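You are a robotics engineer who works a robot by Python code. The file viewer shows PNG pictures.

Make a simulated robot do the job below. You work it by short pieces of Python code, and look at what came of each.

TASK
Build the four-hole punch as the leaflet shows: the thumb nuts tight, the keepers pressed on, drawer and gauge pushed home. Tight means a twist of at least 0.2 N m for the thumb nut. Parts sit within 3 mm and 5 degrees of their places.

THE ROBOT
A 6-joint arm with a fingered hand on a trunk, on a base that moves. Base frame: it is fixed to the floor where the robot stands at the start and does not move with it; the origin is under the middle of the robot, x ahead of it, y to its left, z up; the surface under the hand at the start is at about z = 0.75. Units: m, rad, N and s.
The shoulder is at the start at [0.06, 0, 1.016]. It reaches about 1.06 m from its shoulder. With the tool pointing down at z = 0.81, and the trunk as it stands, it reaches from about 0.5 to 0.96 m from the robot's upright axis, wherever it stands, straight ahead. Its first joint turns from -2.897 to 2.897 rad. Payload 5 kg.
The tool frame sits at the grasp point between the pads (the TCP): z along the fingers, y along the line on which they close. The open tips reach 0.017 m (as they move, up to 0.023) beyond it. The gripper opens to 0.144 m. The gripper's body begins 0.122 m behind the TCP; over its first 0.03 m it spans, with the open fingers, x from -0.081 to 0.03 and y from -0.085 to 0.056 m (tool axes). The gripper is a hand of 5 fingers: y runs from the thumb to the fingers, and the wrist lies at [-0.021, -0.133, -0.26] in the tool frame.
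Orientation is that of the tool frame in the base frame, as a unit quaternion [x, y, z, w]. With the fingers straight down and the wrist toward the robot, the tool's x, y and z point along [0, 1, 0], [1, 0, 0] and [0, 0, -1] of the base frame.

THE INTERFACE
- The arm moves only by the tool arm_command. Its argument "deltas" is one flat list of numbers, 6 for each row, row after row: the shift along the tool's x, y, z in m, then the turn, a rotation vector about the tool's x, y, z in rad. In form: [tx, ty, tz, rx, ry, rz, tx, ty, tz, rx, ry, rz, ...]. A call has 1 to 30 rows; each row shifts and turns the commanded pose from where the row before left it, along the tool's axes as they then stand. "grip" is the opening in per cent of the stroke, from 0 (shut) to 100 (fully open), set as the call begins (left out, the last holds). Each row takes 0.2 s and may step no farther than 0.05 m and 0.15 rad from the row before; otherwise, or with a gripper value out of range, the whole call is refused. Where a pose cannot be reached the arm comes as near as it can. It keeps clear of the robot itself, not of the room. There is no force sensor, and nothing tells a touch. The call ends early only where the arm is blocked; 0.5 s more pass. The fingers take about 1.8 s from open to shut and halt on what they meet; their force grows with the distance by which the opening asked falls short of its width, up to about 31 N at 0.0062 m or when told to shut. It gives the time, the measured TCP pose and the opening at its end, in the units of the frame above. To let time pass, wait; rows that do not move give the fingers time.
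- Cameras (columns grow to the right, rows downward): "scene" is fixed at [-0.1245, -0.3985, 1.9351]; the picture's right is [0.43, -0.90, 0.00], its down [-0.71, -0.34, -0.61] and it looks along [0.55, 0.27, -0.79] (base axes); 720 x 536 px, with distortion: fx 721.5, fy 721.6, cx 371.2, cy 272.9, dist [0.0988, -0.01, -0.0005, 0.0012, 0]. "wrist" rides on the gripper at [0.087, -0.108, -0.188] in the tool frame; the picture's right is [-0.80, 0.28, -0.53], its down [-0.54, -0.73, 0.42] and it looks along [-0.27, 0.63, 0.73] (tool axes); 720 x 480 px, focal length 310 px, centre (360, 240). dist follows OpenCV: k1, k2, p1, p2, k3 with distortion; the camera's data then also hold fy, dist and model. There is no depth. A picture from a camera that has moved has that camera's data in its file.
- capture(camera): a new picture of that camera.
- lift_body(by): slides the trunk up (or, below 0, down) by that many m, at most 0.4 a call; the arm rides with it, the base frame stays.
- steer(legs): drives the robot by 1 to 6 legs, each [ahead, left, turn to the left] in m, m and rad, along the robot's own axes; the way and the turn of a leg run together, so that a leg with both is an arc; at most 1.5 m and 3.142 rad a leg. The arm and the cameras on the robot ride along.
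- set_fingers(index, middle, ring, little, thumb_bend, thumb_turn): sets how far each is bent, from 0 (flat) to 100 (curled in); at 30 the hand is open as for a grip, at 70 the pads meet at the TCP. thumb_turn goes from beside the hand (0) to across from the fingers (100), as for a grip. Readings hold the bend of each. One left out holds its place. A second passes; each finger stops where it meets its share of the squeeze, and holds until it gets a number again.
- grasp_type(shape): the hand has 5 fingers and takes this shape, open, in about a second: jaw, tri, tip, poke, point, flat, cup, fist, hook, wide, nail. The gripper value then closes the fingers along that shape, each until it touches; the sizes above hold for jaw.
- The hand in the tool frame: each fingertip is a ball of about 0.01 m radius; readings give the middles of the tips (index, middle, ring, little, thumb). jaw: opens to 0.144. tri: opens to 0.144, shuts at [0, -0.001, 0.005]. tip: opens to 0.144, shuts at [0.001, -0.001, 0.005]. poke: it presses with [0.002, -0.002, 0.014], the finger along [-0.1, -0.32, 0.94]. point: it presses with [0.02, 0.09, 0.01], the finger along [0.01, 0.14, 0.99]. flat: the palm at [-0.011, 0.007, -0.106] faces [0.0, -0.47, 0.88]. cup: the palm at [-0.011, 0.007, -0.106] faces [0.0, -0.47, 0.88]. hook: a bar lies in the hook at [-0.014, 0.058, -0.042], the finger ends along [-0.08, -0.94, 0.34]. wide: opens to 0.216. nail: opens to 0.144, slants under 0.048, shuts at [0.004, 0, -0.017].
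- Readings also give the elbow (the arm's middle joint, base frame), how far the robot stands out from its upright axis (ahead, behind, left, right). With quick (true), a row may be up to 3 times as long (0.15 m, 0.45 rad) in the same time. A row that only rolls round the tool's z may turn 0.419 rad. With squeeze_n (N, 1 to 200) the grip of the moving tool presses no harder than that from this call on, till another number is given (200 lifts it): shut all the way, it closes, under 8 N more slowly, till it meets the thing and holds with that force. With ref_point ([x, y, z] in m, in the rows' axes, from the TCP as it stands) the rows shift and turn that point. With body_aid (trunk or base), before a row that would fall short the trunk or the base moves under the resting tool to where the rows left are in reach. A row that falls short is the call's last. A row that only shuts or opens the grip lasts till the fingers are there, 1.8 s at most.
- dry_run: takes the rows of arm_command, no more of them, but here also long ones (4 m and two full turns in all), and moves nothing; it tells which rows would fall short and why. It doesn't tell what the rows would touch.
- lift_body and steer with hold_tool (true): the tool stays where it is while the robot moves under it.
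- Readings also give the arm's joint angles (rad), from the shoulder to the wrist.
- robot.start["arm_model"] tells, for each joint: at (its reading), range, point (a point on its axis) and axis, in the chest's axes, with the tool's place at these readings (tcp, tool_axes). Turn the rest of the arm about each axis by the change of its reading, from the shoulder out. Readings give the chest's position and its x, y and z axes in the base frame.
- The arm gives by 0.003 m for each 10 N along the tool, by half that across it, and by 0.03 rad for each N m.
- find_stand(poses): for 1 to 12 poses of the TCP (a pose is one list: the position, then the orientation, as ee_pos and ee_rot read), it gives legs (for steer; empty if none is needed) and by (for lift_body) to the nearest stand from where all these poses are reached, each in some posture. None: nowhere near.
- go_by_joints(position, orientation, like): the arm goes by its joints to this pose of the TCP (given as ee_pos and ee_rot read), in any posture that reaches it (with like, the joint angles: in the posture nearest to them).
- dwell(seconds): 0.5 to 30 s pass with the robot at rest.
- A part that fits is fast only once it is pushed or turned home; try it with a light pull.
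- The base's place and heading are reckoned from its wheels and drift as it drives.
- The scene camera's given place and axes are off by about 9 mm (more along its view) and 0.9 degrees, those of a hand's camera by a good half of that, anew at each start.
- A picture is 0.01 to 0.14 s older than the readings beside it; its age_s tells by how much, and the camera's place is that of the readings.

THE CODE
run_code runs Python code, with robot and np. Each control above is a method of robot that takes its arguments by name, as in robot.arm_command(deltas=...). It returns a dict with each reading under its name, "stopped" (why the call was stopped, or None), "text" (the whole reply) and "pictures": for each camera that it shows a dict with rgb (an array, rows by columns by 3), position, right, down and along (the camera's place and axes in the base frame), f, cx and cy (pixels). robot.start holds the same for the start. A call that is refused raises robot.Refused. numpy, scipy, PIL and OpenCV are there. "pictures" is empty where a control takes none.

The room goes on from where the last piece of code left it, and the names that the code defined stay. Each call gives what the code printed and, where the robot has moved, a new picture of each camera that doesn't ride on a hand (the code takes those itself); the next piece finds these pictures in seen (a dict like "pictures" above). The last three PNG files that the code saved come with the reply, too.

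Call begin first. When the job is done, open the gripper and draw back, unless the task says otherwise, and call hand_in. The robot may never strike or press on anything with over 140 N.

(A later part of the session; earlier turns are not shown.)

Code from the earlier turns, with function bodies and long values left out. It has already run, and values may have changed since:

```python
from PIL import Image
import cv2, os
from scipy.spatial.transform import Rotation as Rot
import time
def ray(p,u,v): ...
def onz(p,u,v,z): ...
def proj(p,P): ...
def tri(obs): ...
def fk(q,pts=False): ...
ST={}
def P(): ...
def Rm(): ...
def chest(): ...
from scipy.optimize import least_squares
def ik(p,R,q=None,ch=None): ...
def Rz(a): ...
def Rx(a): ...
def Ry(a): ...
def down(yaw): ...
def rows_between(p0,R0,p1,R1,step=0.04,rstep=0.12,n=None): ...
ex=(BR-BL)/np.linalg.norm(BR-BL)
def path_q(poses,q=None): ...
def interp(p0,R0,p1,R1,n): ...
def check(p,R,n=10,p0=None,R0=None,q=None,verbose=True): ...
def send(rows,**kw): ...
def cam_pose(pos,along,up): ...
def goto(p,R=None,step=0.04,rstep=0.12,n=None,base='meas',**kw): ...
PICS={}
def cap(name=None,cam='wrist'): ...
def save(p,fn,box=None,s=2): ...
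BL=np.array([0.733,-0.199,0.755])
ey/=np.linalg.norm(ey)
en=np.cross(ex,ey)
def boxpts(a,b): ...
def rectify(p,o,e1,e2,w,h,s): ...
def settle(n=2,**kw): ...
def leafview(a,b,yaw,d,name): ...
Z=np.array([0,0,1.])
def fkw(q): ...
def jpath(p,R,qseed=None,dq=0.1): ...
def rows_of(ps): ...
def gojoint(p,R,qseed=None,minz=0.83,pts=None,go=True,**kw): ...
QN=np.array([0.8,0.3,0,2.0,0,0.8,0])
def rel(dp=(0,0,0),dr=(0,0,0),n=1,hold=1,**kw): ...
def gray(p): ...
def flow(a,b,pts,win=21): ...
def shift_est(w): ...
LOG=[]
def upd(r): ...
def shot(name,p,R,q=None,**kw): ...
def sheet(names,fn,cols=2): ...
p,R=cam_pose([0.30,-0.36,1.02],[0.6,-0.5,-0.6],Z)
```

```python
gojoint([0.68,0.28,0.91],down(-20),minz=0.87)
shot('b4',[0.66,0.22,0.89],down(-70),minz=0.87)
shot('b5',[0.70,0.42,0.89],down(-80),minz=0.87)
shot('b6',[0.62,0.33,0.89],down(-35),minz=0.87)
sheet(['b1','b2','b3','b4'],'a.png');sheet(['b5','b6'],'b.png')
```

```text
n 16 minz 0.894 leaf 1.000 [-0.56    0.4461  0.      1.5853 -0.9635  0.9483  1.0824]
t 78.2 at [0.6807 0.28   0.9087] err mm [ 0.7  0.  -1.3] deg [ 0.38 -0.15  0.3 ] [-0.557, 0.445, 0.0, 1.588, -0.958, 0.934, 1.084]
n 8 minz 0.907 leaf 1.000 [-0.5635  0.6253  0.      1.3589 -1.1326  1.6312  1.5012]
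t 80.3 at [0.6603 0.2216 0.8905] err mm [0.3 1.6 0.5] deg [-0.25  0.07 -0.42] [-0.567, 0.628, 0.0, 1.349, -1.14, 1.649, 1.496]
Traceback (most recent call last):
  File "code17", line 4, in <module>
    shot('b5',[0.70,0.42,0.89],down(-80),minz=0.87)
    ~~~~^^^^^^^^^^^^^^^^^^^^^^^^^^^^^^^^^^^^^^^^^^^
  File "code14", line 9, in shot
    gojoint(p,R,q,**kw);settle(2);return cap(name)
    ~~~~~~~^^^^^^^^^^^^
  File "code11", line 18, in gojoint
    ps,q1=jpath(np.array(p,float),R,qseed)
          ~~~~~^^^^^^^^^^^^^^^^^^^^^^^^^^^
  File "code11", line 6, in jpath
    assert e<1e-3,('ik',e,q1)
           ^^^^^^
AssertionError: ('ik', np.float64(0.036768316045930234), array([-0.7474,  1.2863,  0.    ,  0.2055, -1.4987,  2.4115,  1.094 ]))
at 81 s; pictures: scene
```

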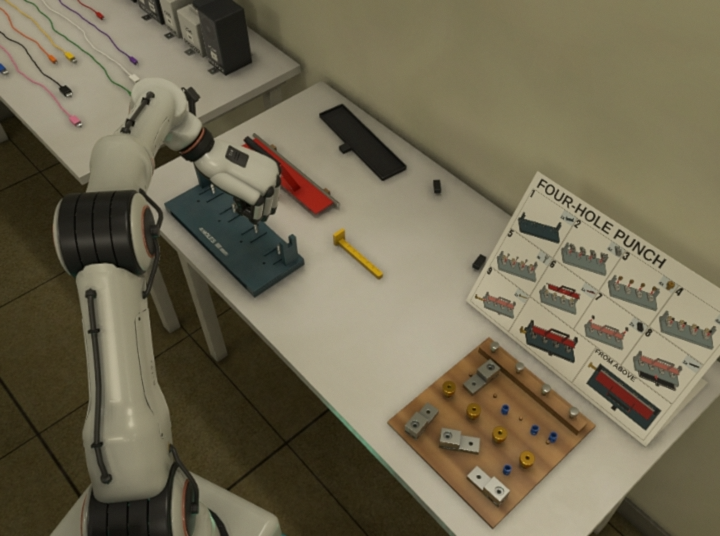

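```python
shot('b5',[0.62,0.36,0.89],down(-55),minz=0.87)
shot('b6',[0.58,0.22,0.88],down(-30),minz=0.87)
sheet(['b1','b2','b3','b4'],'a.png');sheet(['b5','b6'],'b.png')
```

```text
n 5 minz 0.907 leaf 1.000 [-0.776   0.6861  0.      1.2597 -1.1413  1.6352  1.4392]
t 82.3 at [0.617  0.3609 0.8897] err mm [-3.   0.9 -0.3] deg [-0.07 -0.14  0.06] [-0.778, 0.679, 0.0, 1.271, -1.141, 1.632, 1.443]
n 8 minz 0.897 leaf 1.000 [-0.5966  0.233   0.      1.9688 -1.0888  0.9539  1.4213]
t 84.8 at [0.5806 0.2194 0.88  ] err mm [ 0.6 -0.6  0. ] deg [0.18 0.37 0.  ] [-0.592, 0.232, 0.0, 1.965, -1.079, 0.955, 1.408]
at 85 s; pictures: scene, a.png, b.png
```

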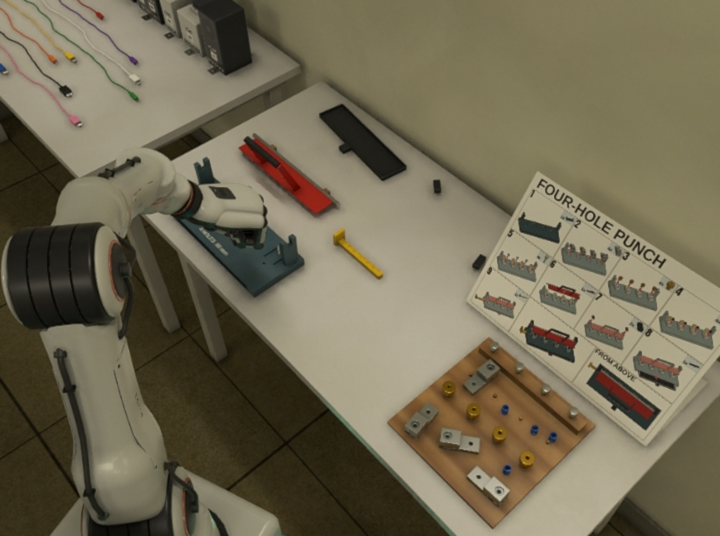

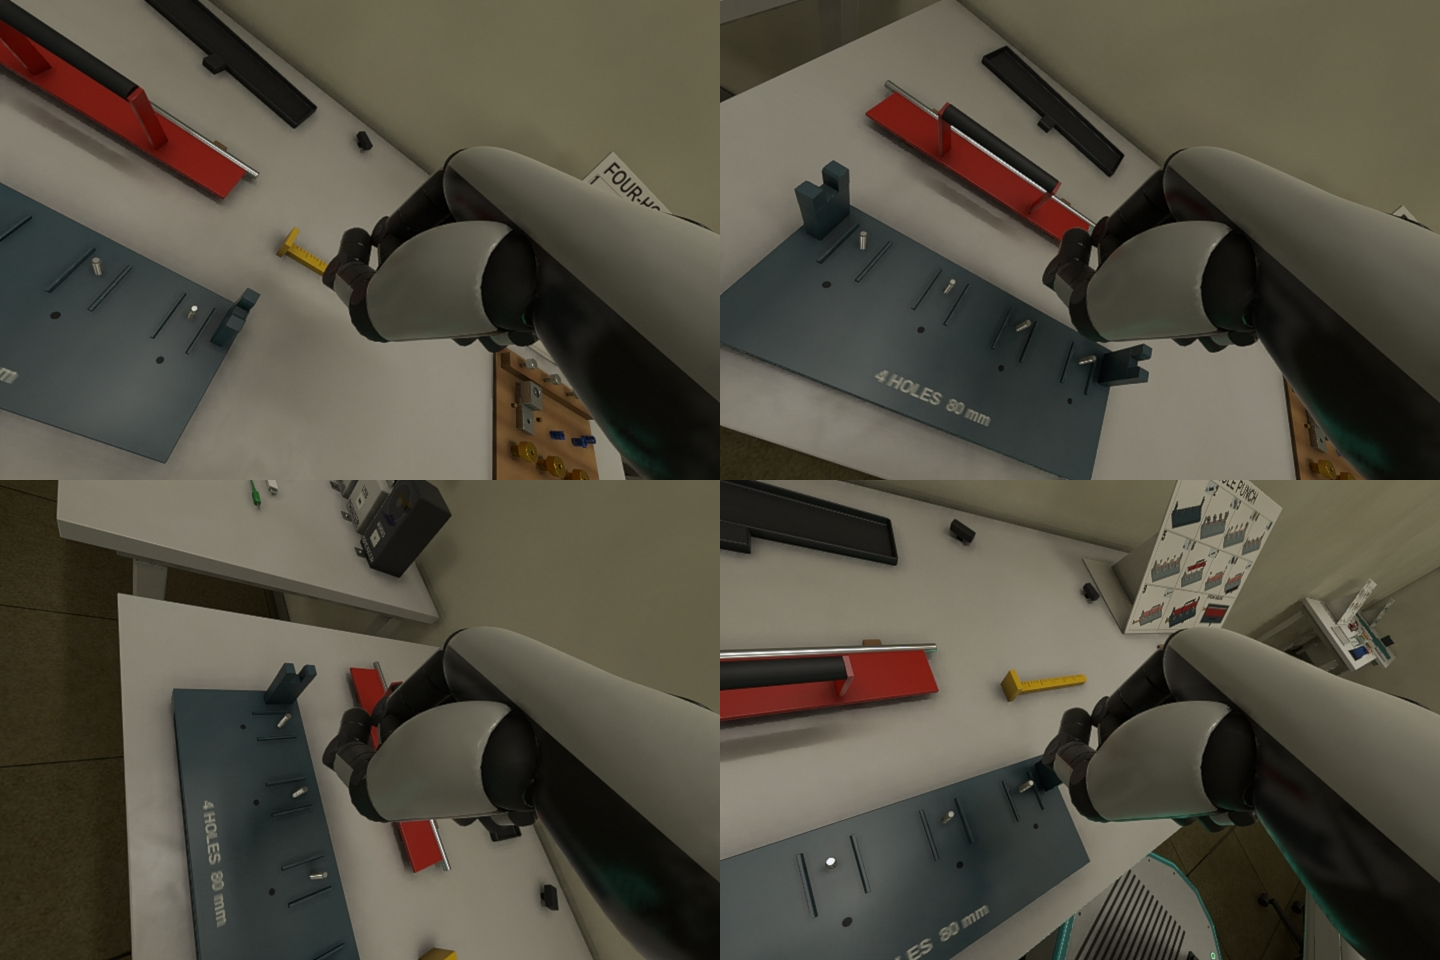

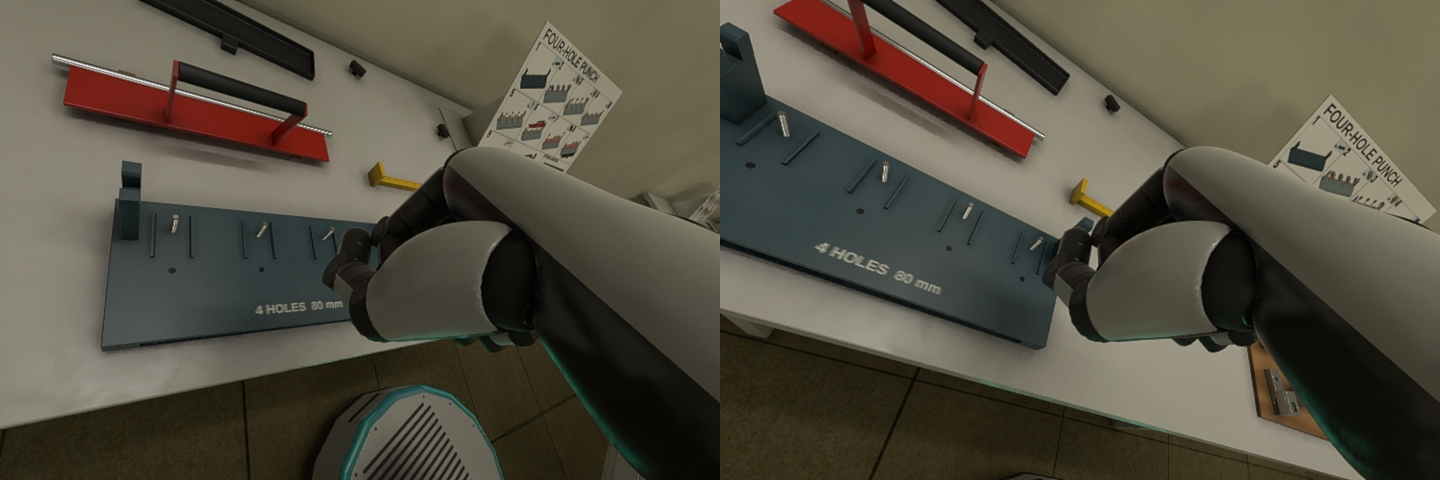

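```python
HANDPOLY=np.array([[315,280],[335,222],[375,205],[440,150],[470,135],[720,215],[720,480],[570,480],[520,360],[350,355]],np.int32)
HM=np.ones((480,720),np.uint8);cv2.fillPoly(HM,[HANDPOLY],0)
def rect_gray(p,o,e1,e2,w,h,s,mask=HM):
    U,V=np.meshgrid(np.arange(int(w*s))/s,np.arange(int(h*s))/s)
    X=o+U[...,None]*e1+V[...,None]*e2
    uv=proj(p,X.reshape(-1,3)).reshape(U.shape+(2,)).astype(np.float32)
    ok=((X-p['position'])@p['along'])>0.03
    g=cv2.remap(gray(p).astype(np.float32),uv[...,0],uv[...,1],cv2.INTER_CUBIC)
    m=cv2.remap(mask,uv[...,0],uv[...,1],cv2.INTER_NEAREST)*ok
    return g,m,uv
def match(gr,g,m,x,y,hw,sr):
    if x-hw-sr<0 or y-hw-sr<0 or x+hw+sr>=g.shape[1] or y+hw+sr>=g.shape[0]: return None
    T=gr[y-hw:y+hw+1,x-hw:x+hw+1];I=g[y-hw-sr:y+hw+sr+1,x-hw-sr:x+hw+sr+1]
    c=cv2.matchTemplate(I,T,cv2.TM_CCOEFF_NORMED);j,i=np.unravel_index(c.argmax(),c.shape)
    if i in(0,2*sr) or j in(0,2*sr): return None
    if not m[y+j-sr-hw:y+j-sr+hw+1,x+i-sr-hw:x+i-sr+hw+1].all(): return None
    dx=0.5*(c[j,i-1]-c[j,i+1])/(c[j,i-1]-2*c[j,i]+c[j,i+1]);dy=0.5*(c[j-1,i]-c[j+1,i])/(c[j-1,i]-2*c[j,i]+c[j+1,i])
    return x+i-sr+dx,y+j-sr+dy,c[j,i]
OBS={}
def planar_obs(tag,refn,names,o,e1,e2,w,h,s,hw,sr,nf,cams=None,thr=0.85,mind=14):
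    cams=cams or PICS
    gr,mr,_=rect_gray(cams[refn],o,e1,e2,w,h,s)
    pts=cv2.goodFeaturesToTrack(gr,nf,0.03,mind,mask=cv2.erode(mr.astype(np.uint8),np.ones((2*hw+3,2*hw+3))),blockSize=9).reshape(-1,2).astype(int)
    for n in names:
        g,m,_=rect_gray(cams[n],o,e1,e2,w,h,s);c=0
        for k,(x,y) in enumerate(pts):
            r=(x,y,1) if n==refn else match(gr,g,m,x,y,hw,sr)
            if r and r[2]>thr:
                OBS.setdefault((tag,k),{})[n]=proj(cams[n],o+e1*r[0]/s+e2*r[1]/s)[0];c+=1
        print(n,c,end='; ')
planar_obs('leaf','l2',['l2','l3','l4','l5','t1','t2','t3','t4','t5','t6'],BL+ey*0.33-ex*0.03,ex,-ey,0.47,0.36,1200,12,16,90)
def blob(p,u,v,r=7,dark=True):
    g=gray(p).astype(float)
    for _ in range(3):
        x,y=int(round(u)),int(round(v));I=g[y-r:y+r+1,x-r:x+r+1]
        bg=np.median(np.r_[I[0],I[-1],I[:,0],I[:,-1]]);D=(bg-I) if dark else (I-bg)
        D=np.clip(D-0.3*D.max(),0,0.4*D.max());Y,X=np.mgrid[-r:r+1,-r:r+1]
        u=x+(D*X).sum()/D.sum();v=y+(D*Y).sum()/D.sum()
    return np.array([u,v])
H={'b1':{3:(55,315),4:(160,360)},'b2':{1:(106,285),2:(201,330),3:(281,368),4:(350,401)},'b3':{1:(243,247),2:(256,322),3:(272,411)},'b4':{2:(127,441),3:(240,385),4:(316,346)},'b5':{1:(172,270),2:(261,270)},'b6':{1:(30,165),2:(140,211),3:(228,248),4:(301,279)}}
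for n,d in H.items():
    for k,uv in d.items(): OBS.setdefault(('hole',k),{})[n]=blob(PICS[n],*uv,r=9)
for k in (1,2,3,4):
    print();print(k,tri([(PICS[n],*uv) for n,uv in OBS['hole',k].items()]))
```

```text
l2 90; l3 7; l4 73; l5 60; t1 59; t2 31; t3 11; t4 56; t5 19; t6 12; 
1 (array([0.723 , 0.4375, 0.7755]), [array([ 0.0963, -0.3343]), array([ 1.4526, -0.5474]), array([0.1448, 2.4678]), array([ 0.6615, -0.2981])])

2 (array([0.6954, 0.3628, 0.7729]), [array([ 0.4327, -0.8947]), array([ 1.9789, -0.7547]), array([0.3223, 1.2392]), array([-0.3302,  2.3191]), array([ 1.0183, -0.1615])])

3 (array([0.666 , 0.2884, 0.7729]), [array([2.182 , 0.0453]), array([-0.1472, -0.1196]), array([ 1.3205, -1.0766]), array([0.1396, 2.246 ]), array([0.0325, 0.0951])])

4 (array([0.6376, 0.2136, 0.7731]), [array([ 1.7741, -0.3429]), array([ 0.0406, -0.4747]), array([0.092 , 1.7184]), array([-0.165 , -0.5188])])
at 85 s; pictures: none, as the robot has not moved
```

```python
def camR(p): 
    u,_,vt=np.linalg.svd(np.stack([p['right'],p['down'],p['along']],1));return u@vt
names=[n for n in PICS if n!='l1']
cp=np.array([PICS[n]['R'].T@(PICS[n]['position']-PICS[n]['P']) for n in names]);print(cp.mean(0),cp.std(0))
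cr=Rot.from_matrix([PICS[n]['R'].T@camR(PICS[n]) for n in names]);CAMR=cr.mean().as_matrix();print(np.degrees((cr*cr.mean().inv()).as_rotvec()).std(0))
CAMP=cp.mean(0)
def fk_st(st):
    a,b=fk(np.array(st['joint angles']));C=np.array(st['chest axes']).T;u,_,vt=np.linalg.svd(C);C=u@vt
    return np.array(st['chest position'])+C@a,C@b
for n in names:
    p=PICS[n];a,b=fk_st(p['st'])
    print(n,np.round((p['P']-a)*1e3,1),np.round((p['position']-b@CAMP-a)*1e3,1),np.round(np.degrees(Rot.from_matrix(p['R']@b.T).as_rotvec()),2),np.round(np.degrees(Rot.from_matrix(camR(p)@CAMR.T@b.T).as_rotvec()),2))
```

```text
[ 0.0869 -0.1082 -0.1886] [0.0009 0.0007 0.0008]
[0.1079 0.095  0.1181]
l2 [-1.9 -1.1 -0.7] [-0.6 -0.2 -1. ] [0.11 0.21 0.18] [ 0.02 -0.01 -0.01]
l3 [-0.7  0.9 -0.5] [-0.2  0.6  0.6] [ 0.06 -0.04 -0.01] [-0.04 -0.04 -0.01]
l4 [-0.4  0.2 -0.4] [-1.1  0.3 -1. ] [-0.08 -0.01  0.15] [0.05 0.1  0.03]
l5 [ 0.6  0.4 -0.1] [ 1.1 -0.  -1.1] [-0.02  0.04 -0.1 ] [ 0.11  0.03 -0.05]
t1 [-0.8  0.4 -1.5] [-0.6  1.5 -1.3] [-0.03 -0.06  0.09] [-0.12  0.01 -0.05]
t2 [-0.4 -0.5 -1.5] [ 0.1  1.3 -1.7] [-0.12  0.04 -0.17] [-0.01  0.04 -0.04]
t3 [-0.2  0.7 -2.2] [-0.6  0.2 -1.3] [-0.06 -0.    0.06] [0.06 0.14 0.09]
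t4 [-0.8  0.4 -3.7] [-0.4  0.4 -2.5] [ 0.16  0.08 -0.06] [0.08 0.1  0.03]
t5 [-0.2  0.1 -0.8] [ 0.3  0.8 -2.5] [-0.01  0.04  0.01] [ 0.04  0.09 -0.1 ]
t6 [-0.8  0.6 -1.7] [-2.  -0.8 -1.1] [ 0.11  0.02 -0.06] [-0.05  0.06  0.11]
b1 [ 0.6 -0.7  0.4] [ 0.4  1.1 -0.1] [-0.23  0.05  0.04] [0.03 0.05 0.15]
b2 [-0.5 -0.2 -1.7] [-0.8 -0.5 -1.7] [-0.21  0.13 -0.19] [-0.08  0.08 -0.1 ]
b3 [-0.3 -0.8 -0.9] [-0.9 -0.5 -1. ] [ 0.05  0.12 -0.01] [ 0.02  0.09 -0.08]
b4 [ 0.8  0.1 -1.8] [ 0.5 -0.3 -0.5] [ 0.14  0.01 -0.07] [ 0.09  0.08 -0.09]
b5 [-0.8  0.9 -0.5] [ 0.1 -0.4 -0.7] [-0.05 -0.04 -0.06] [-0.09  0.    0.08]
b6 [-0.   0.9 -1.2] [-1.9  0.2 -0.1] [ 0.1 -0.   0.1] [ 0.01  0.   -0.14]
at 85 s; pictures: none, as the robot has not moved
```

```python
FKOFF=np.array([-0.0003,0.0002,-0.0012])
NOMP=CAMP.copy();NOMR=CAMR.copy()
def tool_est(st,pic=None):
    a,b=fk_st(st);a=a+FKOFF
    ps=[np.array(st['ee_pos'])];Rs=[Rot.from_quat(st['ee_rot']).as_matrix()]
    if pic is not None:
        ps.append(np.array(pic['raw'][0])-b@NOMP);Rs.append(pic['raw'][1]@NOMR.T)
    w=0.2
    p=a+w*sum(x-a for x in ps);rv=w*sum(Rot.from_matrix(R@b.T).as_rotvec() for R in Rs)
    return p,Rot.from_rotvec(rv).as_matrix()@b
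for n,p in PICS.items():
    if 'raw' not in p: p['raw']=(p['position'].copy(),camR(p))
    p['Pe'],p['Re']=tool_est(p['st'],p)
def setcam(p,P_,R_,cp,cr,f=None):
    Rc=R_@cr;p['position']=P_+R_@cp;p['right'],p['down'],p['along']=Rc.T.copy();p['Pt']=P_;p['Rt']=R_
    if f: p['f']=f
from scipy.sparse import lil_matrix
def bundle(fixf=False,sig=0.3):
    global CAMP,CAMR,FOC
    keys=[k for k,v in OBS.items() if len(v)>=3]
    nm=sorted({n for k in keys for n in OBS[k]})
    X0=np.array([tri([(PICS[n],*uv) for n,uv in OBS[k].items()])[0] for k in keys])
    ci=np.array([nm.index(n) for k in keys for n in OBS[k]]);pi=np.array([i for i,k in enumerate(keys) for n in OBS[k]]);uv=np.array([u for k in keys for u in OBS[k].values()])
    Pe=np.array([PICS[n]['Pe'] for n in nm]);Re=np.array([PICS[n]['Re'] for n in nm]);N=len(nm)
    def unpack(x):
        cp=NOMP+x[:3];cr=NOMR@Rot.from_rotvec(x[3:6]).as_matrix();f=309.7*(1+x[6]);d=x[9:9+6*N].reshape(N,6)
        return cp,cr,f,Pe+d[:,:3],Rot.from_rotvec(d[:,3:]).as_matrix()@Re,x[9+6*N:].reshape(-1,3),d
    def res(x):
        cp,cr,f,Pt,Rt,X,d=unpack(x);C=Pt+Rt@cp;Rc=Rt@cr
        c=np.einsum('nji,nj->ni',Rc[ci],X[pi]-C[ci]);e=c[:,:2]/c[:,2:]*f+[359.5+x[7]*100,239.5+x[8]*100]-uv
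        e=e/sig;e=e/np.sqrt(np.sqrt(1+(e**2).sum(1,keepdims=True)/4))
        return np.r_[e.ravel(),(d/([0.0005]*3+[0.0012]*3)).ravel(),x[:3]/0.005,x[3:6]/0.01,x[6]/(1e-6 if fixf else 0.01),x[7:9]/1e-5]
    x0=np.r_[np.zeros(9+6*N),X0.ravel()]
    s=least_squares(res,x0,x_scale=0.001,method='trf',max_nfev=30)
    cp,cr,f,Pt,Rt,X,d=unpack(s.x)
    cov=np.linalg.inv(s.jac.T@s.jac)
    print('dcp mm',s.x[:3]*1e3,'+-',np.sqrt(np.diag(cov)[:3])*1e3,'drot',np.degrees(s.x[3:6]),'+-',np.degrees(np.sqrt(np.diag(cov)[3:6])),'f',f)
    print('pix rms',np.sqrt(np.mean(s.fun[:2*len(uv)]**2))*sig,'pose dev',d[:,:3].std(0)*1e3,np.degrees(d[:,3:].std(0)))
    CAMP,CAMR,FOC=cp,cr,f
    for n,p in PICS.items():
        p['cx'],p['cy']=359.5,239.5
        if n in nm: setcam(p,Pt[nm.index(n)],Rt[nm.index(n)],cp,cr,f)
        else: setcam(p,p['Pe'],p['Re'],cp,cr,f)
    return dict(zip(keys,X))
t0=time.time();XX=bundle();print(time.time()-t0)
hs=np.array([XX['hole',k] for k in(1,2,3,4)]);print(hs,np.linalg.norm(np.diff(hs,axis=0),axis=1))
L=np.array([v for k,v in XX.items() if k[0]=='leaf']);u,s_,vt=np.linalg.svd(L-L.mean(0));print(vt[2],((L-L.mean(0))@vt[2]).std(),(L.mean(0)-BL)@en)
```

```text
dcp mm [-0.5567  1.4971 -0.0173] +- [0.4863 0.5422 0.5991] drot [-0.3586  0.0707  0.186 ] +- [0.0596 0.0611 0.0599] f 309.0164303681039
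pix rms 0.32396792376474176 pose dev [0.1709 0.2297 0.2249] [0.0226 0.0247 0.019 ]
6.963874578475952
[[0.724  0.4365 0.7737]
 [0.695  0.362  0.7731]
 [0.6658 0.2871 0.7727]
 [0.6365 0.2125 0.7728]] [0.08   0.0803 0.0802]
[-0.8067  0.317   0.4987] 0.005002729018654276 -0.01096994131501522
at 85 s; pictures: none, as the robot has not moved
```

```python
def robplane(L):
    w=np.ones(len(L),bool)
    for _ in range(8):
        c=L[w].mean(0);n=np.linalg.svd(L[w]-c)[2][2];d=(L-c)@n;w=np.abs(d)<max(2*d[w].std(),0.001)
    return c,n,d[w].std(),w.sum()
c,n,sd,nn=robplane(L);print(c,n,sd,nn,len(L))
en=n*np.sign(n@en);ex=np.cross(Z,en);ex/=np.linalg.norm(ex);ey=np.cross(en,ex);BL=BL-((BL-c)@en)*en;print(ex,ey,en,BL)
for k in [k for k in OBS if k[0]=='leaf']: del OBS[k]
planar_obs('leaf','l2',['l2','l3','l4','l5','t1','t2','t3','t4','t5','t6'],BL+ey*0.33-ex*0.03,ex,-ey,0.47,0.36,1200,11,5,80,thr=0.88)
planar_obs('leafb','t2',['l2','l3','l4','l5','t1','t2','t3','t4','t5','t6'],BL+ey*0.18+ex*0.1,ex,-ey,0.33,0.2,1200,9,5,50,thr=0.88,mind=10)
bx=(hs[3]-hs[0]);bx[2]=0;bx/=np.linalg.norm(bx);by=np.cross(Z,bx);B0=hs.mean(0)
planar_obs('txt','b2',['b2','b3','b4','b5','b6'],B0-bx*0.08-by*0.02,bx,-by,0.16,0.06,1500,10,6,14,thr=0.85,mind=10)
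XX=bundle()
hs=np.array([XX['hole',k] for k in(1,2,3,4)]);print(hs,np.linalg.norm(np.diff(hs,axis=0),axis=1))
L=np.array([v for k,v in XX.items() if k[0].startswith('leaf')]);print(robplane(L),len(L))
print(np.array([v for k,v in XX.items() if k[0]=='txt'])[:,2])
```

```text
[ 0.7764 -0.3759  0.9179] [ 0.8064 -0.3148 -0.5006] 0.00015307452134047318 79 84
[-0.3637 -0.9315  0.    ] [ 0.4663 -0.1821  0.8657] [-0.8064  0.3148  0.5006] [ 0.7404 -0.2019  0.7504]
l2 80; l3 8; l4 63; l5 56; t1 49; t2 24; t3 8; t4 48; t5 14; t6 8; l2 28; l3 16; l4 26; l5 11; t1 24; t2 50; t3 31; t4 15; t5 28; t6 35; b2 11; b3 11; b4 4; b5 8; b6 11; dcp mm [-0.3908  1.3622 -0.2098] +- [0.4215 0.4724 0.5278] drot [-0.3551  0.0753  0.1582] +- [0.0536 0.0544 0.0561] f 309.28568022043646
pix rms 0.03743281264328036 pose dev [0.1851 0.2451 0.2504] [0.0225 0.0182 0.0199]
[[0.724  0.4366 0.7736]
 [0.695  0.362  0.7732]
 [0.6658 0.2871 0.7728]
 [0.6366 0.2125 0.773 ]] [0.08   0.0803 0.0802]
(array([ 0.7549, -0.3952,  0.8954]), array([-0.8065,  0.3147,  0.5005]), np.float64(8.148093805722556e-05), np.int64(118)) 118
[0.7732 0.7733 0.7733 0.7732 0.7733 0.7733 0.7731 0.7733 0.7731 0.7732 0.7733]
at 85 s; pictures: none, as the robot has not moved
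```

```python
from PIL import ImageDraw,ImageFont
bx=(hs[3]-hs[0]);bx[2]=0;bx/=np.linalg.norm(bx);by=np.cross(Z,bx);B0=hs.mean(0);B0[2]=0.7732
BYAW=np.degrees(np.arctan2(by[1],by[0]));print(B0,bx,by,BYAW)
def Bw(x,y,z=0): return B0+1e-3*(x*bx+y*by+z*Z)
def toB(X): d=np.array(X)-B0;return np.array([d@bx,d@by,d[...,2]]).T*1e3
try: FONT=ImageFont.load_default(size=14)
except Exception: FONT=None
def enh(a,g=0.7):
    a=a.astype(float);return (255*np.clip(a/max(np.percentile(a,99.7),1),0,1)**g).astype(np.uint8)
def ortho(p,o,e1,e2,xr,yr,s=6,grid=10,e=True):
    a=rectify(p,o+1e-3*(e1*xr[0]+e2*yr[1]),e1,-e2,(xr[1]-xr[0])*1e-3,(yr[1]-yr[0])*1e-3,s*1000)
    im=Image.fromarray(enh(a) if e else a);d=ImageDraw.Draw(im,'RGBA')
    if grid:
        for x in range(int(np.ceil(xr[0]/grid))*grid,int(xr[1]),grid):
            d.line([((x-xr[0])*s,0),((x-xr[0])*s,im.height)],fill=(0,255,0,60));d.text(((x-xr[0])*s+2,0),str(x),fill=(255,255,0),font=FONT)
        for y in range(int(np.ceil(yr[0]/grid))*grid,int(yr[1]),grid):
            d.line([(0,(yr[1]-y)*s),(im.width,(yr[1]-y)*s)],fill=(0,255,0,60));d.text((0,(yr[1]-y)*s),str(y),fill=(255,255,0),font=FONT)
    return np.array(im)
def stack(ims,fn,cols=1):
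    h=max(i.shape[0] for i in ims);w=max(i.shape[1] for i in ims)
    ims=[np.pad(i,((0,h-i.shape[0]+4),(0,w-i.shape[1]+4),(0,0))) for i in ims];sheet(ims,fn,cols)
stack([ortho(PICS[n],B0,bx,by,(-175,175),(-85,85),4) for n in('b2','b4')],'a.png')
stack([ortho(PICS[n],B0,bx,by,(-175,175),(-85,85),4) for n in('b1','b5')],'b.png')
```

```text
[0.6803 0.3246 0.7732] [-0.3633 -0.9317  0.    ] [ 0.9317 -0.3633  0.    ] -21.304082311579144
at 85 s; pictures: a.png, b.png
```

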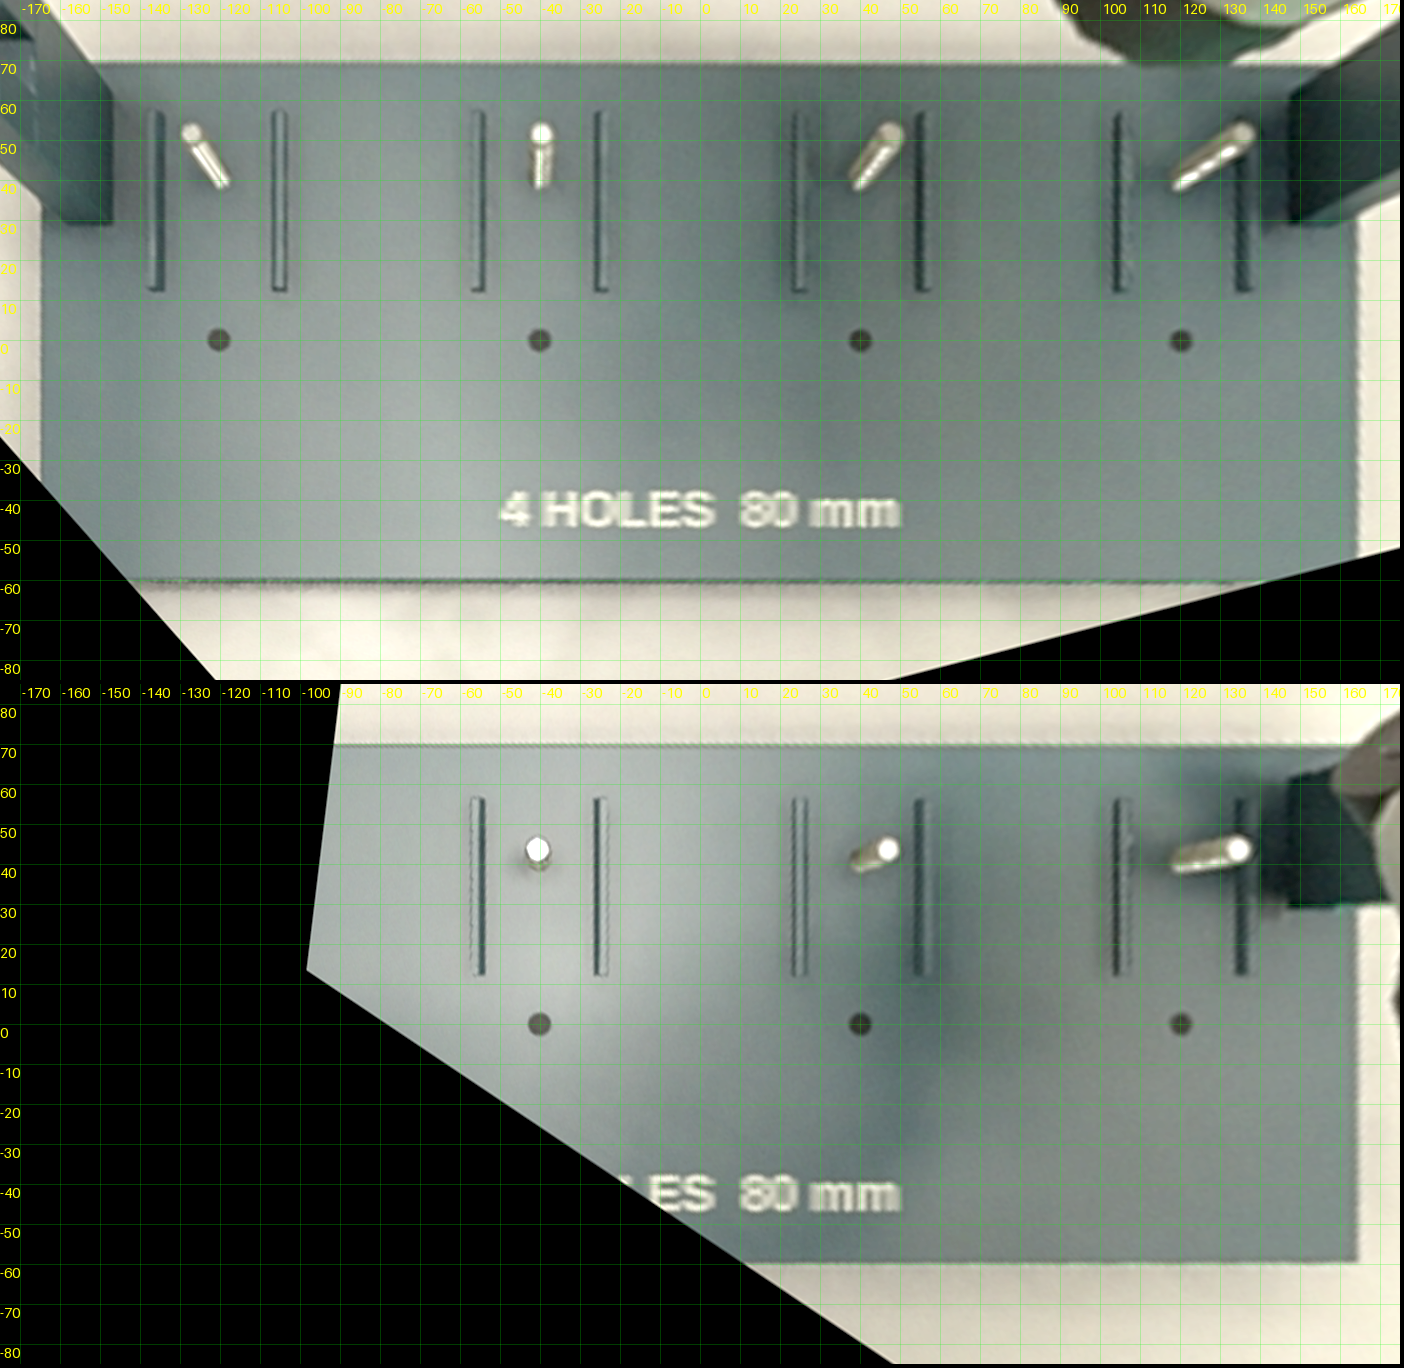

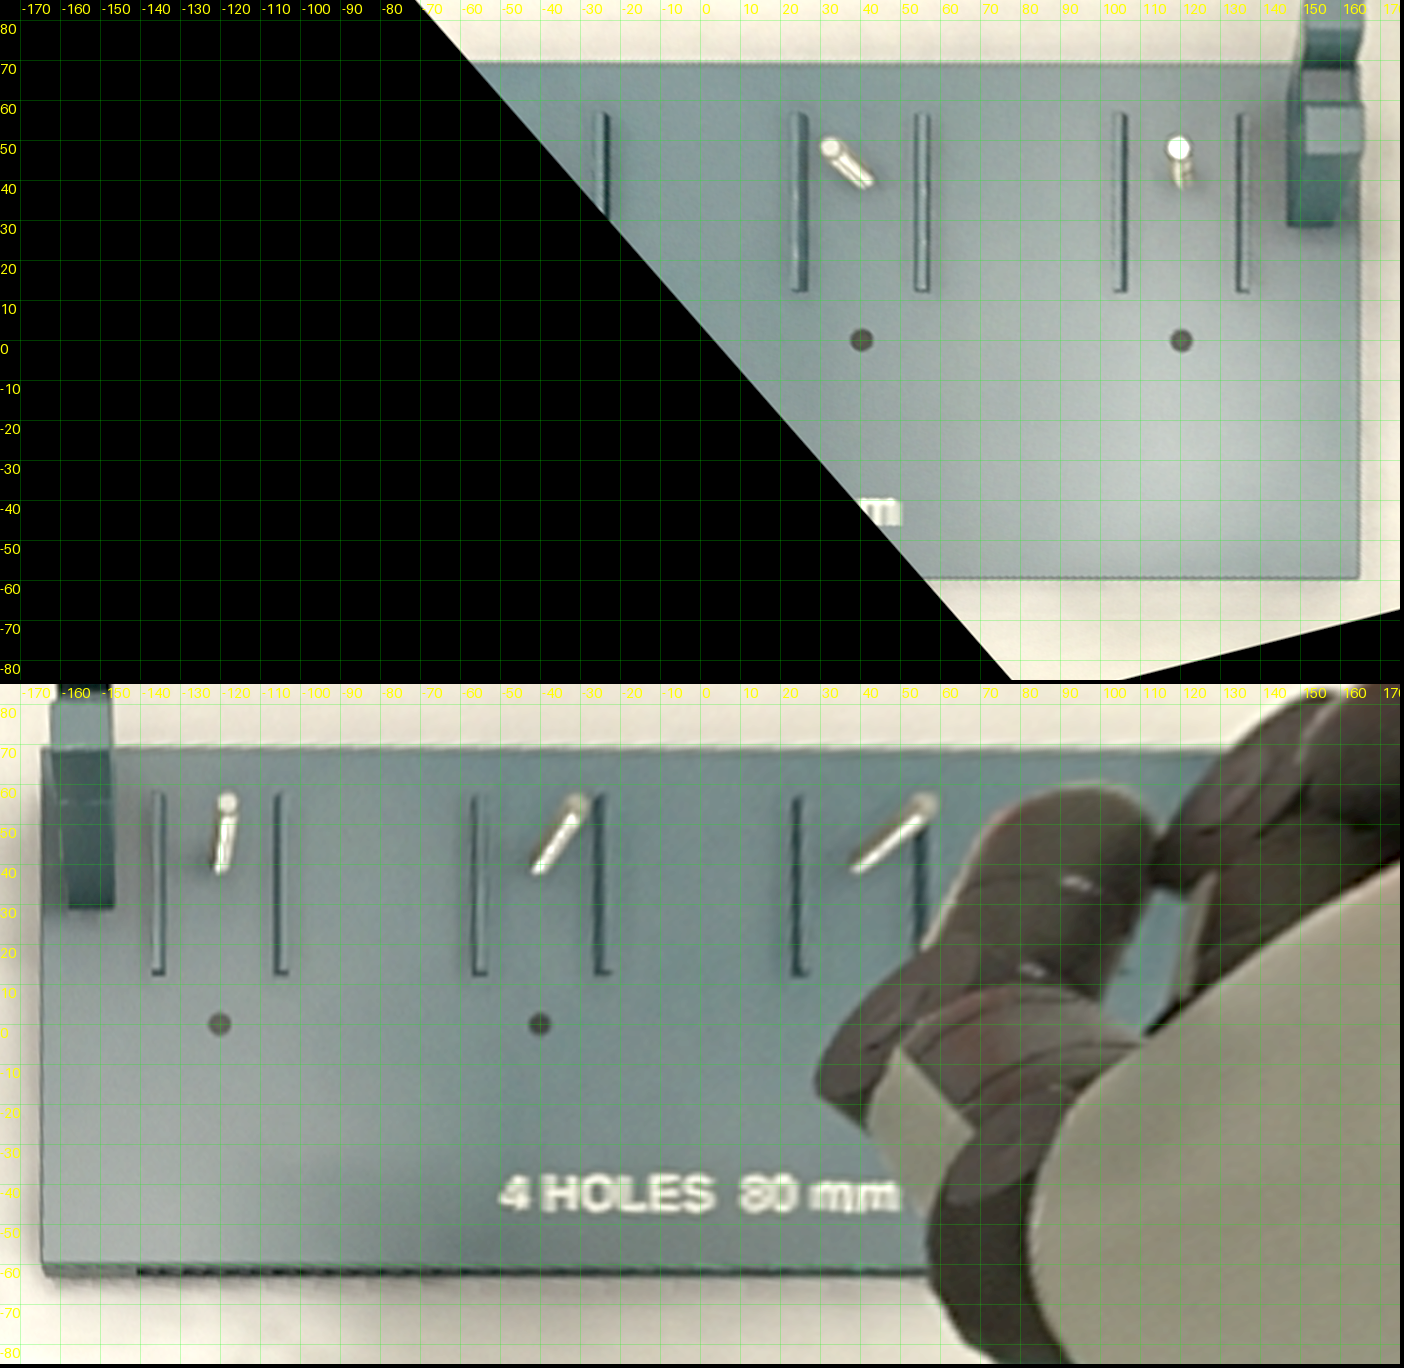

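```python
def triB(lst):
    X,e=tri([(PICS[n],*proj(PICS[n],Bw(x,y))[0]) for n,x,y in lst]);return np.round(toB(X),2),np.round(np.abs(e).max(),2)
print(triB([('b2',-39.5,51.6),('b4',-40.6,43.7),('b5',-31,55.2)]))
print(triB([('b2',47.3,51.6),('b4',47,43.7),('b5',56,55.2),('b1',32.7,48.3)]))
print(triB([('b2',135.3,51.6),('b4',134.5,43.7),('b1',119.7,48.2)]))
print(triB([('b2',-127.2,51.6),('b5',-118.2,55.3)]))
T0=np.array([0.49,-0.34,0.])
def Tw(x,y,z): return T0+1e-3*(x*bx+y*by)+z*Z
def toT(X): d=np.array(X)-T0;return np.array([d@bx*1e3,d@by*1e3,d[...,2]*1e3]).T
stack([ortho(PICS[n],Tw(0,0,0.778),bx,by,(-140,150),(-130,170),2.5,20) for n in('t1','t2','t5','t6')],'a.png',2)
save(enh(PICS['b2']['rgb']),'b.png',(40,140,180,280),8)
```

```text
(array([-40.07,  41.3 ,  25.25]), np.float64(0.19))
(array([40.14, 41.5 , 24.61]), np.float64(0.49))
(array([120.45,  41.23,  25.34]), np.float64(0.21))
(array([-120.22,   41.13,   25.81]), np.float64(0.09))
at 85 s; pictures: a.png, b.png
```

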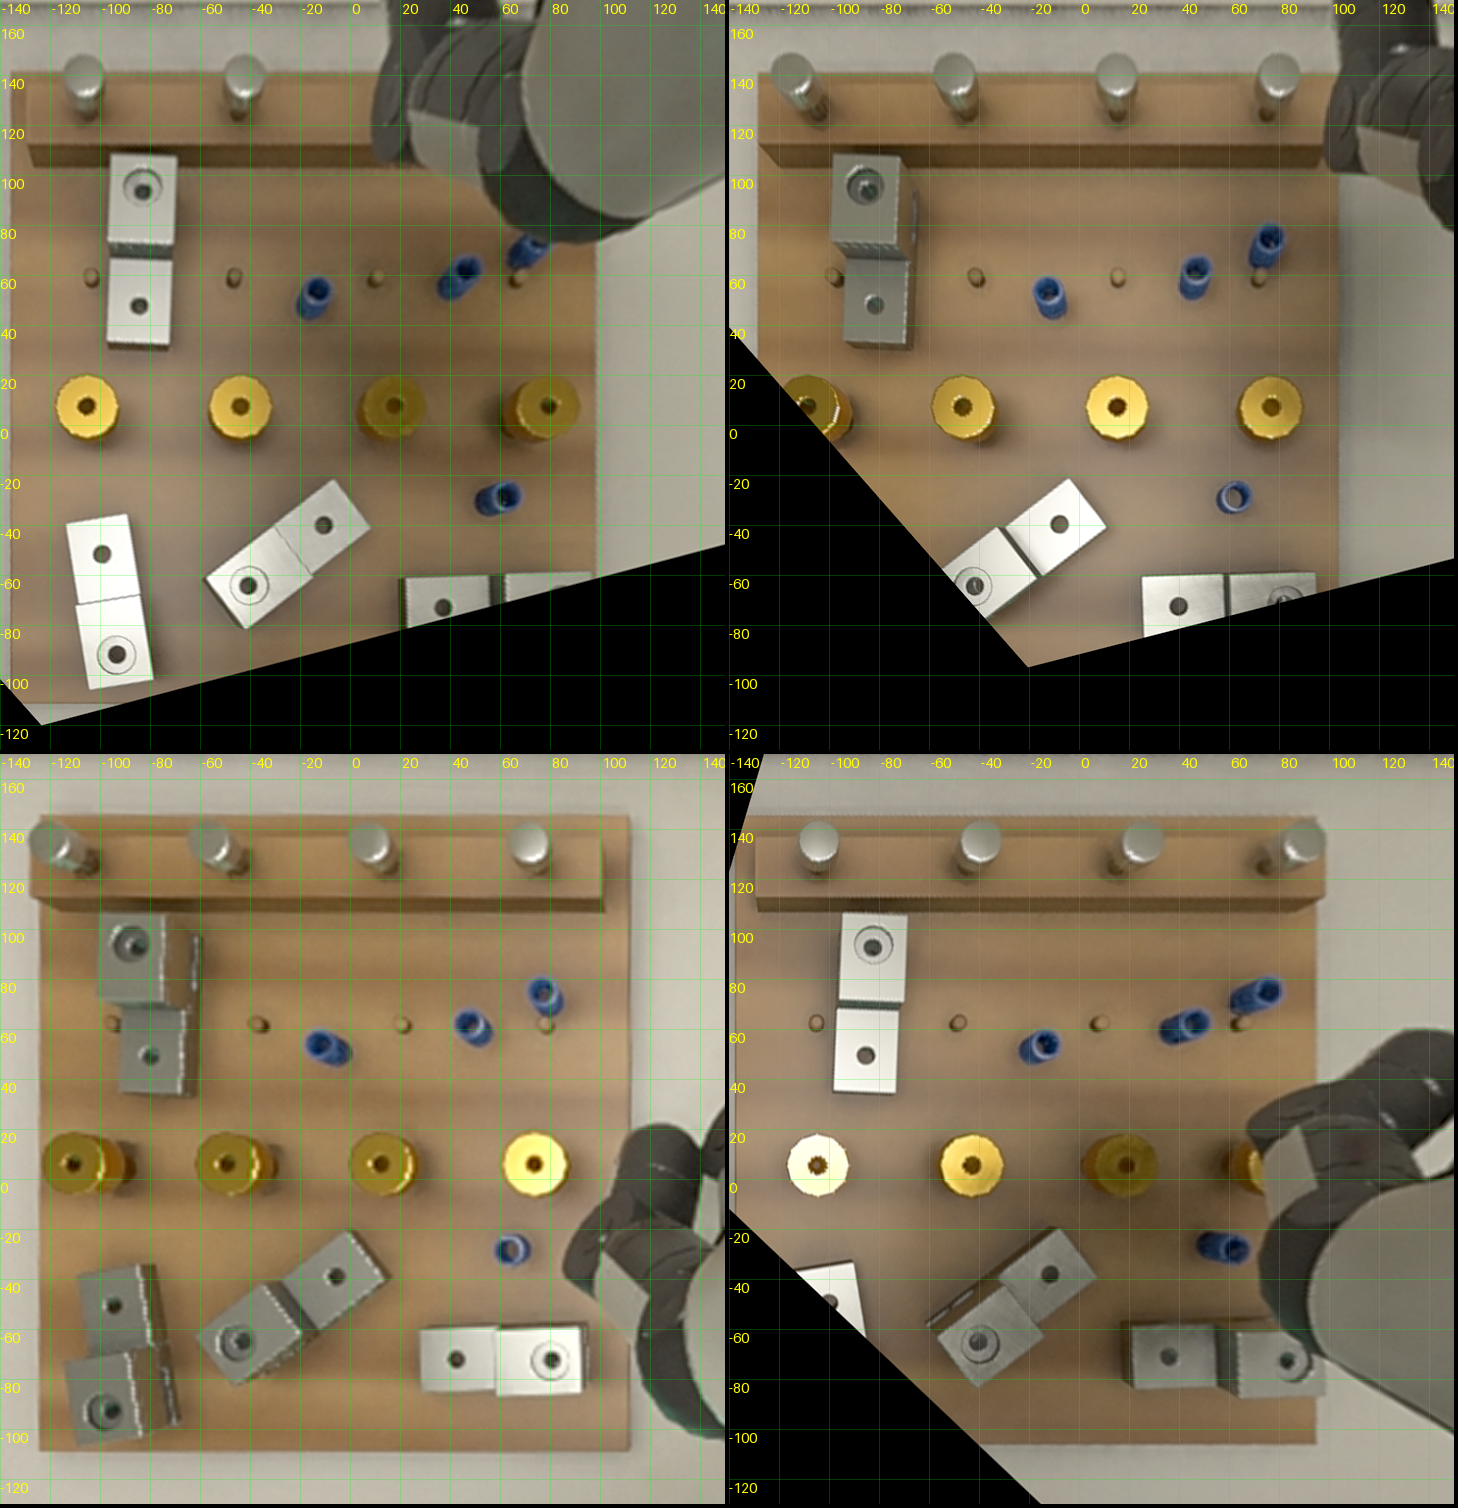

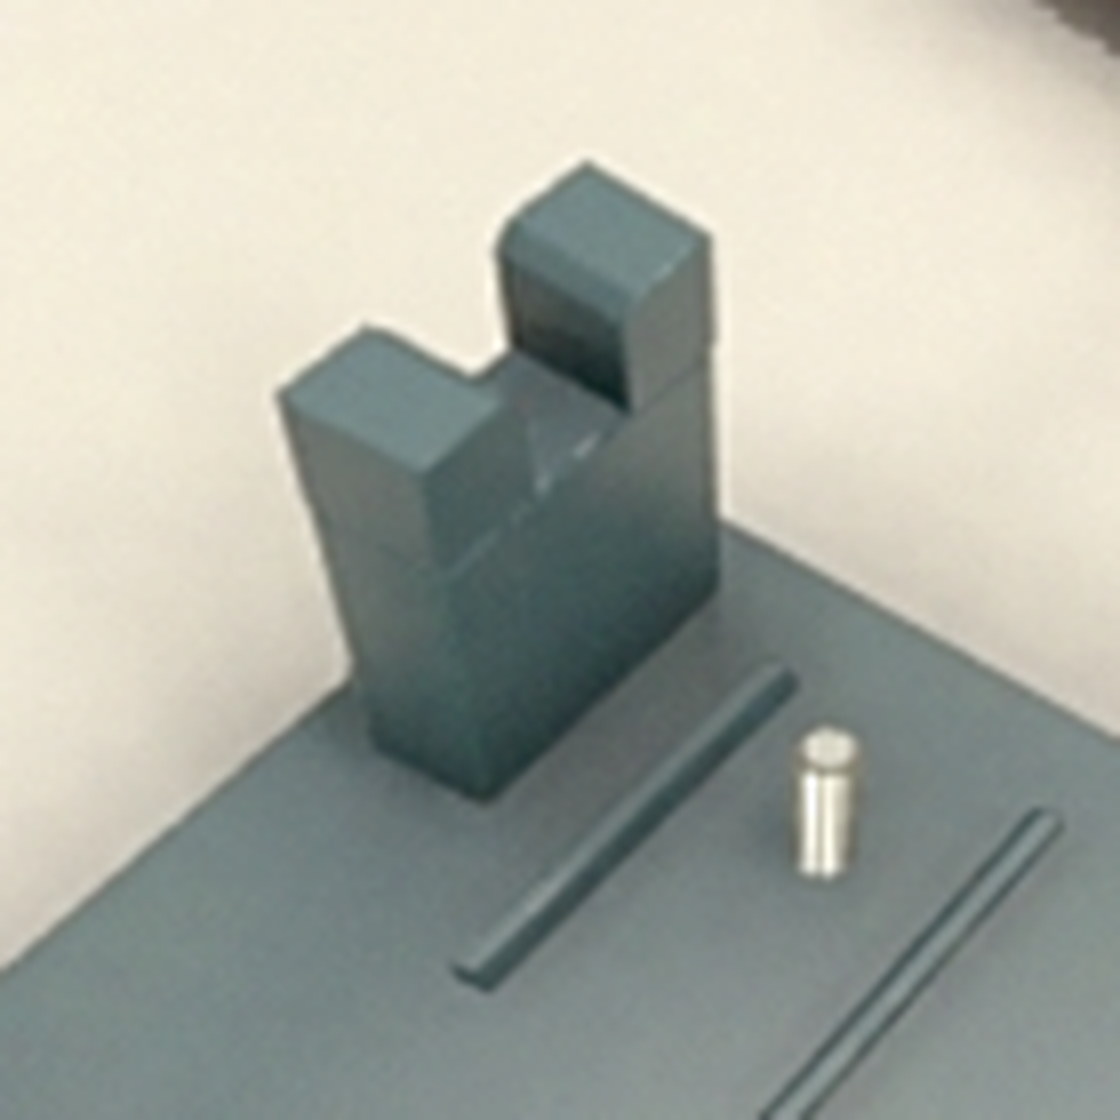

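```python
from scipy.ndimage import map_coordinates,gaussian_filter
def circ(c,r,n=32,e1=None,e2=None,a0=0,a1=360):
    e1=np.array([1.,0,0]) if e1 is None else e1;e2=np.array([0,1.,0]) if e2 is None else e2
    a=np.radians(np.linspace(a0,a1,n,endpoint=False))[:,None]
    return c+r*(np.cos(a)*e1+np.sin(a)*e2),-np.sin(a)*e1+np.cos(a)*e2
def seg(a,b,n=10,m=0.1):
    a=np.array(a,float);b=np.array(b,float);t=np.linspace(m,1-m,n)[:,None]
    return a+t*(b-a),np.tile((b-a)/np.linalg.norm(b-a),(n,1))
def cat(l): return np.vstack([x[0] for x in l]),np.vstack([x[1] for x in l])
def prep(p):
    if 'f3' not in p: p['f3']=np.sqrt(p['rgb'].astype(np.float32)+4)
    return p['f3']
def find_edges(p,X,T,R,mask=None,thr=0.25):
    uv=proj(p,X);t=proj(p,X+T*1e-4)-uv;t/=np.linalg.norm(t,axis=1,keepdims=True)+1e-12;n=np.c_[-t[:,1],t[:,0]]
    s=np.arange(-R-1,R+1.01,0.25);im=prep(p)
    prof=0
    for o in(-0.8,0,0.8):
        q=(uv[:,None]+s[None,:,None]*n[:,None]+o*t[:,None]).astype(np.float32)
        prof=prof+cv2.remap(im,q[...,0],q[...,1],cv2.INTER_CUBIC)/3
    g=np.linalg.norm(prof[:,4:]-prof[:,:-4],axis=2);s=s[2:-2]
    pk=(g[:,1:-1]>=g[:,:-2])&(g[:,1:-1]>g[:,2:]);sc=g[:,1:-1]*pk*np.exp(-0.5*(s[1:-1]/(0.7*R))**2)
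    i=sc.argmax(1)+1;a=np.arange(len(X));gm=g[a,i]
    den=g[a,i-1]-2*gm+g[a,i+1];d=s[i]+0.25*0.5*(g[a,i-1]-g[a,i+1])/np.where(den<0,den,-1)
    ok=(sc.max(1)>0)&(gm>thr)&(uv[:,0]>3)&(uv[:,0]<716)&(uv[:,1]>3)&(uv[:,1]<476)&((X-p['position'])@p['along']>0.02)
    mask=p.get('mask',HM) if mask is None else mask
    ok&=mask[np.clip(uv[:,1].round().astype(int),0,479),np.clip(uv[:,0].round().astype(int),0,719)]>0
    return uv+d[:,None]*n,n,ok*np.clip(gm/1.0,0,1)**0.5
def efit(model,x0,pics,sig=None,Rs=(5,3,2,1.5),verbose=True):
    x=np.array(x0,float);x0=x.copy();sig=np.full(len(x),30.) if sig is None else np.array(sig,float)
    pics=[PICS[n] if isinstance(n,str) else n for n in pics]
    for R in Rs:
        E=[find_edges(p,*model(x,p),R) for p in pics]
        def res(x):
            r=np.concatenate([((proj(p,model(x,p)[0])-e[0])*e[1]).sum(1)*e[2] for p,e in zip(pics,E)])/0.4
            c=max(R/2.0,0.8)*1.2
            return np.r_[np.sign(r)*c*np.sqrt(np.log1p((r/c)**2)),(x-x0)/sig]
        s=least_squares(res,x,diff_step=None,max_nfev=20);x=s.x
    r=np.concatenate([((proj(p,model(x,p)[0])-e[0])*e[1]).sum(1)[e[2]>0] for p,e in zip(pics,E)])
    sd=np.sqrt(np.diag(np.linalg.inv(s.jac.T@s.jac)))
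    if verbose: print(np.round(x,2),'sd',np.round(sd,2),'n',len(r),'med %.2f'%np.median(np.abs(r)))
    return x
def Tm(x,y,z): return Tw(x,y,z*1e-3)
TV=['t1','t2','t3','t4','t5','t6']
def m_disc(x,p): return circ(Tm(*x[:3]),x[3]*1e-3,28)
def m_ring(x,p): return cat([circ(Tm(*x[:3]),x[3]*1e-3,28),circ(Tm(*x[:3]),x[4]*1e-3,14)])
def triT(lst,z=0.778):
    X,e=tri([(PICS[n],*proj(PICS[n],Tw(x,y,z))[0]) for n,x,y in lst]);return np.round(toT(X),1),np.round(np.abs(e).max(),2)
def A(n,u,v): return (n,(u-(729 if n in('t2','t6') else 0))/2.5-140,170-(v-(754 if n in('t5','t6') else 0))/2.5)
pts=dict(nut1=[A('t1',87,406),A('t5',73,1164),A('t6',817,1165)],nut2=[A('t1',240,406),A('t2',963,407),A('t5',227,1164),A('t6',972,1165)],nut3=[A('t1',395,406),A('t2',1117,407),A('t5',381,1164),A('t6',1127,1165)],nut4=[A('t1',549,406),A('t2',1272,407),A('t5',535,1164)],
 hAf=[A('t1',102,554),A('t5',114,1306),A('t6',830,1302)],hAt=[A('t1',117,655),A('t5',105,1412)],
 hBf=[A('t1',324,525),A('t2',1060,524),A('t5',337,1276),A('t6',1050,1274)],hBt=[A('t1',249,586),A('t2',973,586),A('t5',235,1342),A('t6',980,1344)],
 hCf=[A('t1',443,608),A('t2',1179,606),A('t5',457,1359),A('t6',1169,1356)],hCt=[A('t5',551,1360),A('t6',1294,1363)],
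 hDf=[A('t1',139,306),A('t2',875,305),A('t5',151,1056),A('t6',865,1055)],hDt=[A('t1',143,187),A('t2',864,186),A('t5',131,943),A('t6',873,944)],
 s1=[A('t1',318,291),A('t2',1048,291),A('t5',320,1043),A('t6',1046,1044)],s2=[A('t1',467,270),A('t2',1197,270),A('t5',469,1023),A('t6',1195,1023)],s3=[A('t2',1270,238),A('t5',542,991),A('t6',1268,991)],s4=[A('t1',507,495),A('t2',1236,495),A('t5',510,1248),A('t6',1235,1249)],
 p1=[A('t1',83,74),A('t2',792,73),A('t5',49,840),A('t6',819,840)],p2=[A('t1',244,74),A('t2',954,73),A('t5',208,840),A('t6',980,840)],p3=[A('t2',1117,73),A('t5',369,840),A('t6',1142,840)],p4=[A('t2',1279,73),A('t5',529,840),A('t6',1304,840)],
 peg=[A('t1',234,275),A('t2',976,276),A('t5',257,1024),A('t6',959,1022)],trayFL=[A('t1',11,703),A('t5',40,1450)])
G={}
for k,v in pts.items(): G[k]=triT(v)[0];print(k,triT(v))
```

```text
nut1 (array([-104.8,    5.5,  786.3]), np.float64(0.45))
nut2 (array([-44.8,   5.5, 785.9]), np.float64(0.31))
nut3 (array([ 15.4,   5.5, 786.2]), np.float64(0.14))
nut4 (array([ 75.5,   5.5, 786.1]), np.float64(0.11))
hAf (array([-99.5, -51.1, 770.3]), np.float64(0.8))
hAt (array([-92.8, -91.5, 785.6]), np.float64(0.12))
hBf (array([ -8.6, -39.2, 769.7]), np.float64(0.27))
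hBt (array([-41.3, -64.2, 785.6]), np.float64(1.58))
hCf (array([ 40.5, -73.2, 769.4]), np.float64(0.41))
hCt (array([ 81.5, -71.6, 784.5]), np.float64(0.16))
hDf (array([-84.7,  50.9, 769.7]), np.float64(0.24))
hDt (array([-83. ,  91.8, 785. ]), np.float64(0.4))
s1 (array([-12.6,  54.4, 776.4]), np.float64(0.31))
s2 (array([ 47.3,  62.7, 776.5]), np.float64(0.08))
s3 (array([ 76.6,  75.5, 776.5]), np.float64(0.11))
s4 (array([ 63.4, -27.9, 776.3]), np.float64(0.42))
p1 (array([-104.7,  126.1,  799. ]), np.float64(0.41))
p2 (array([-44.9, 126.1, 799. ]), np.float64(0.21))
p3 (array([ 15.4, 126.3, 798.4]), np.float64(0.19))
p4 (array([ 75.5, 126.4, 798.3]), np.float64(0.16))
peg (array([-44.7,  65.8, 763.2]), np.float64(0.41))
trayFL (array([-139.4, -113.7,  757.7]), np.float64(0.31))
at 85 s; pictures: none, as the robot has not moved
```

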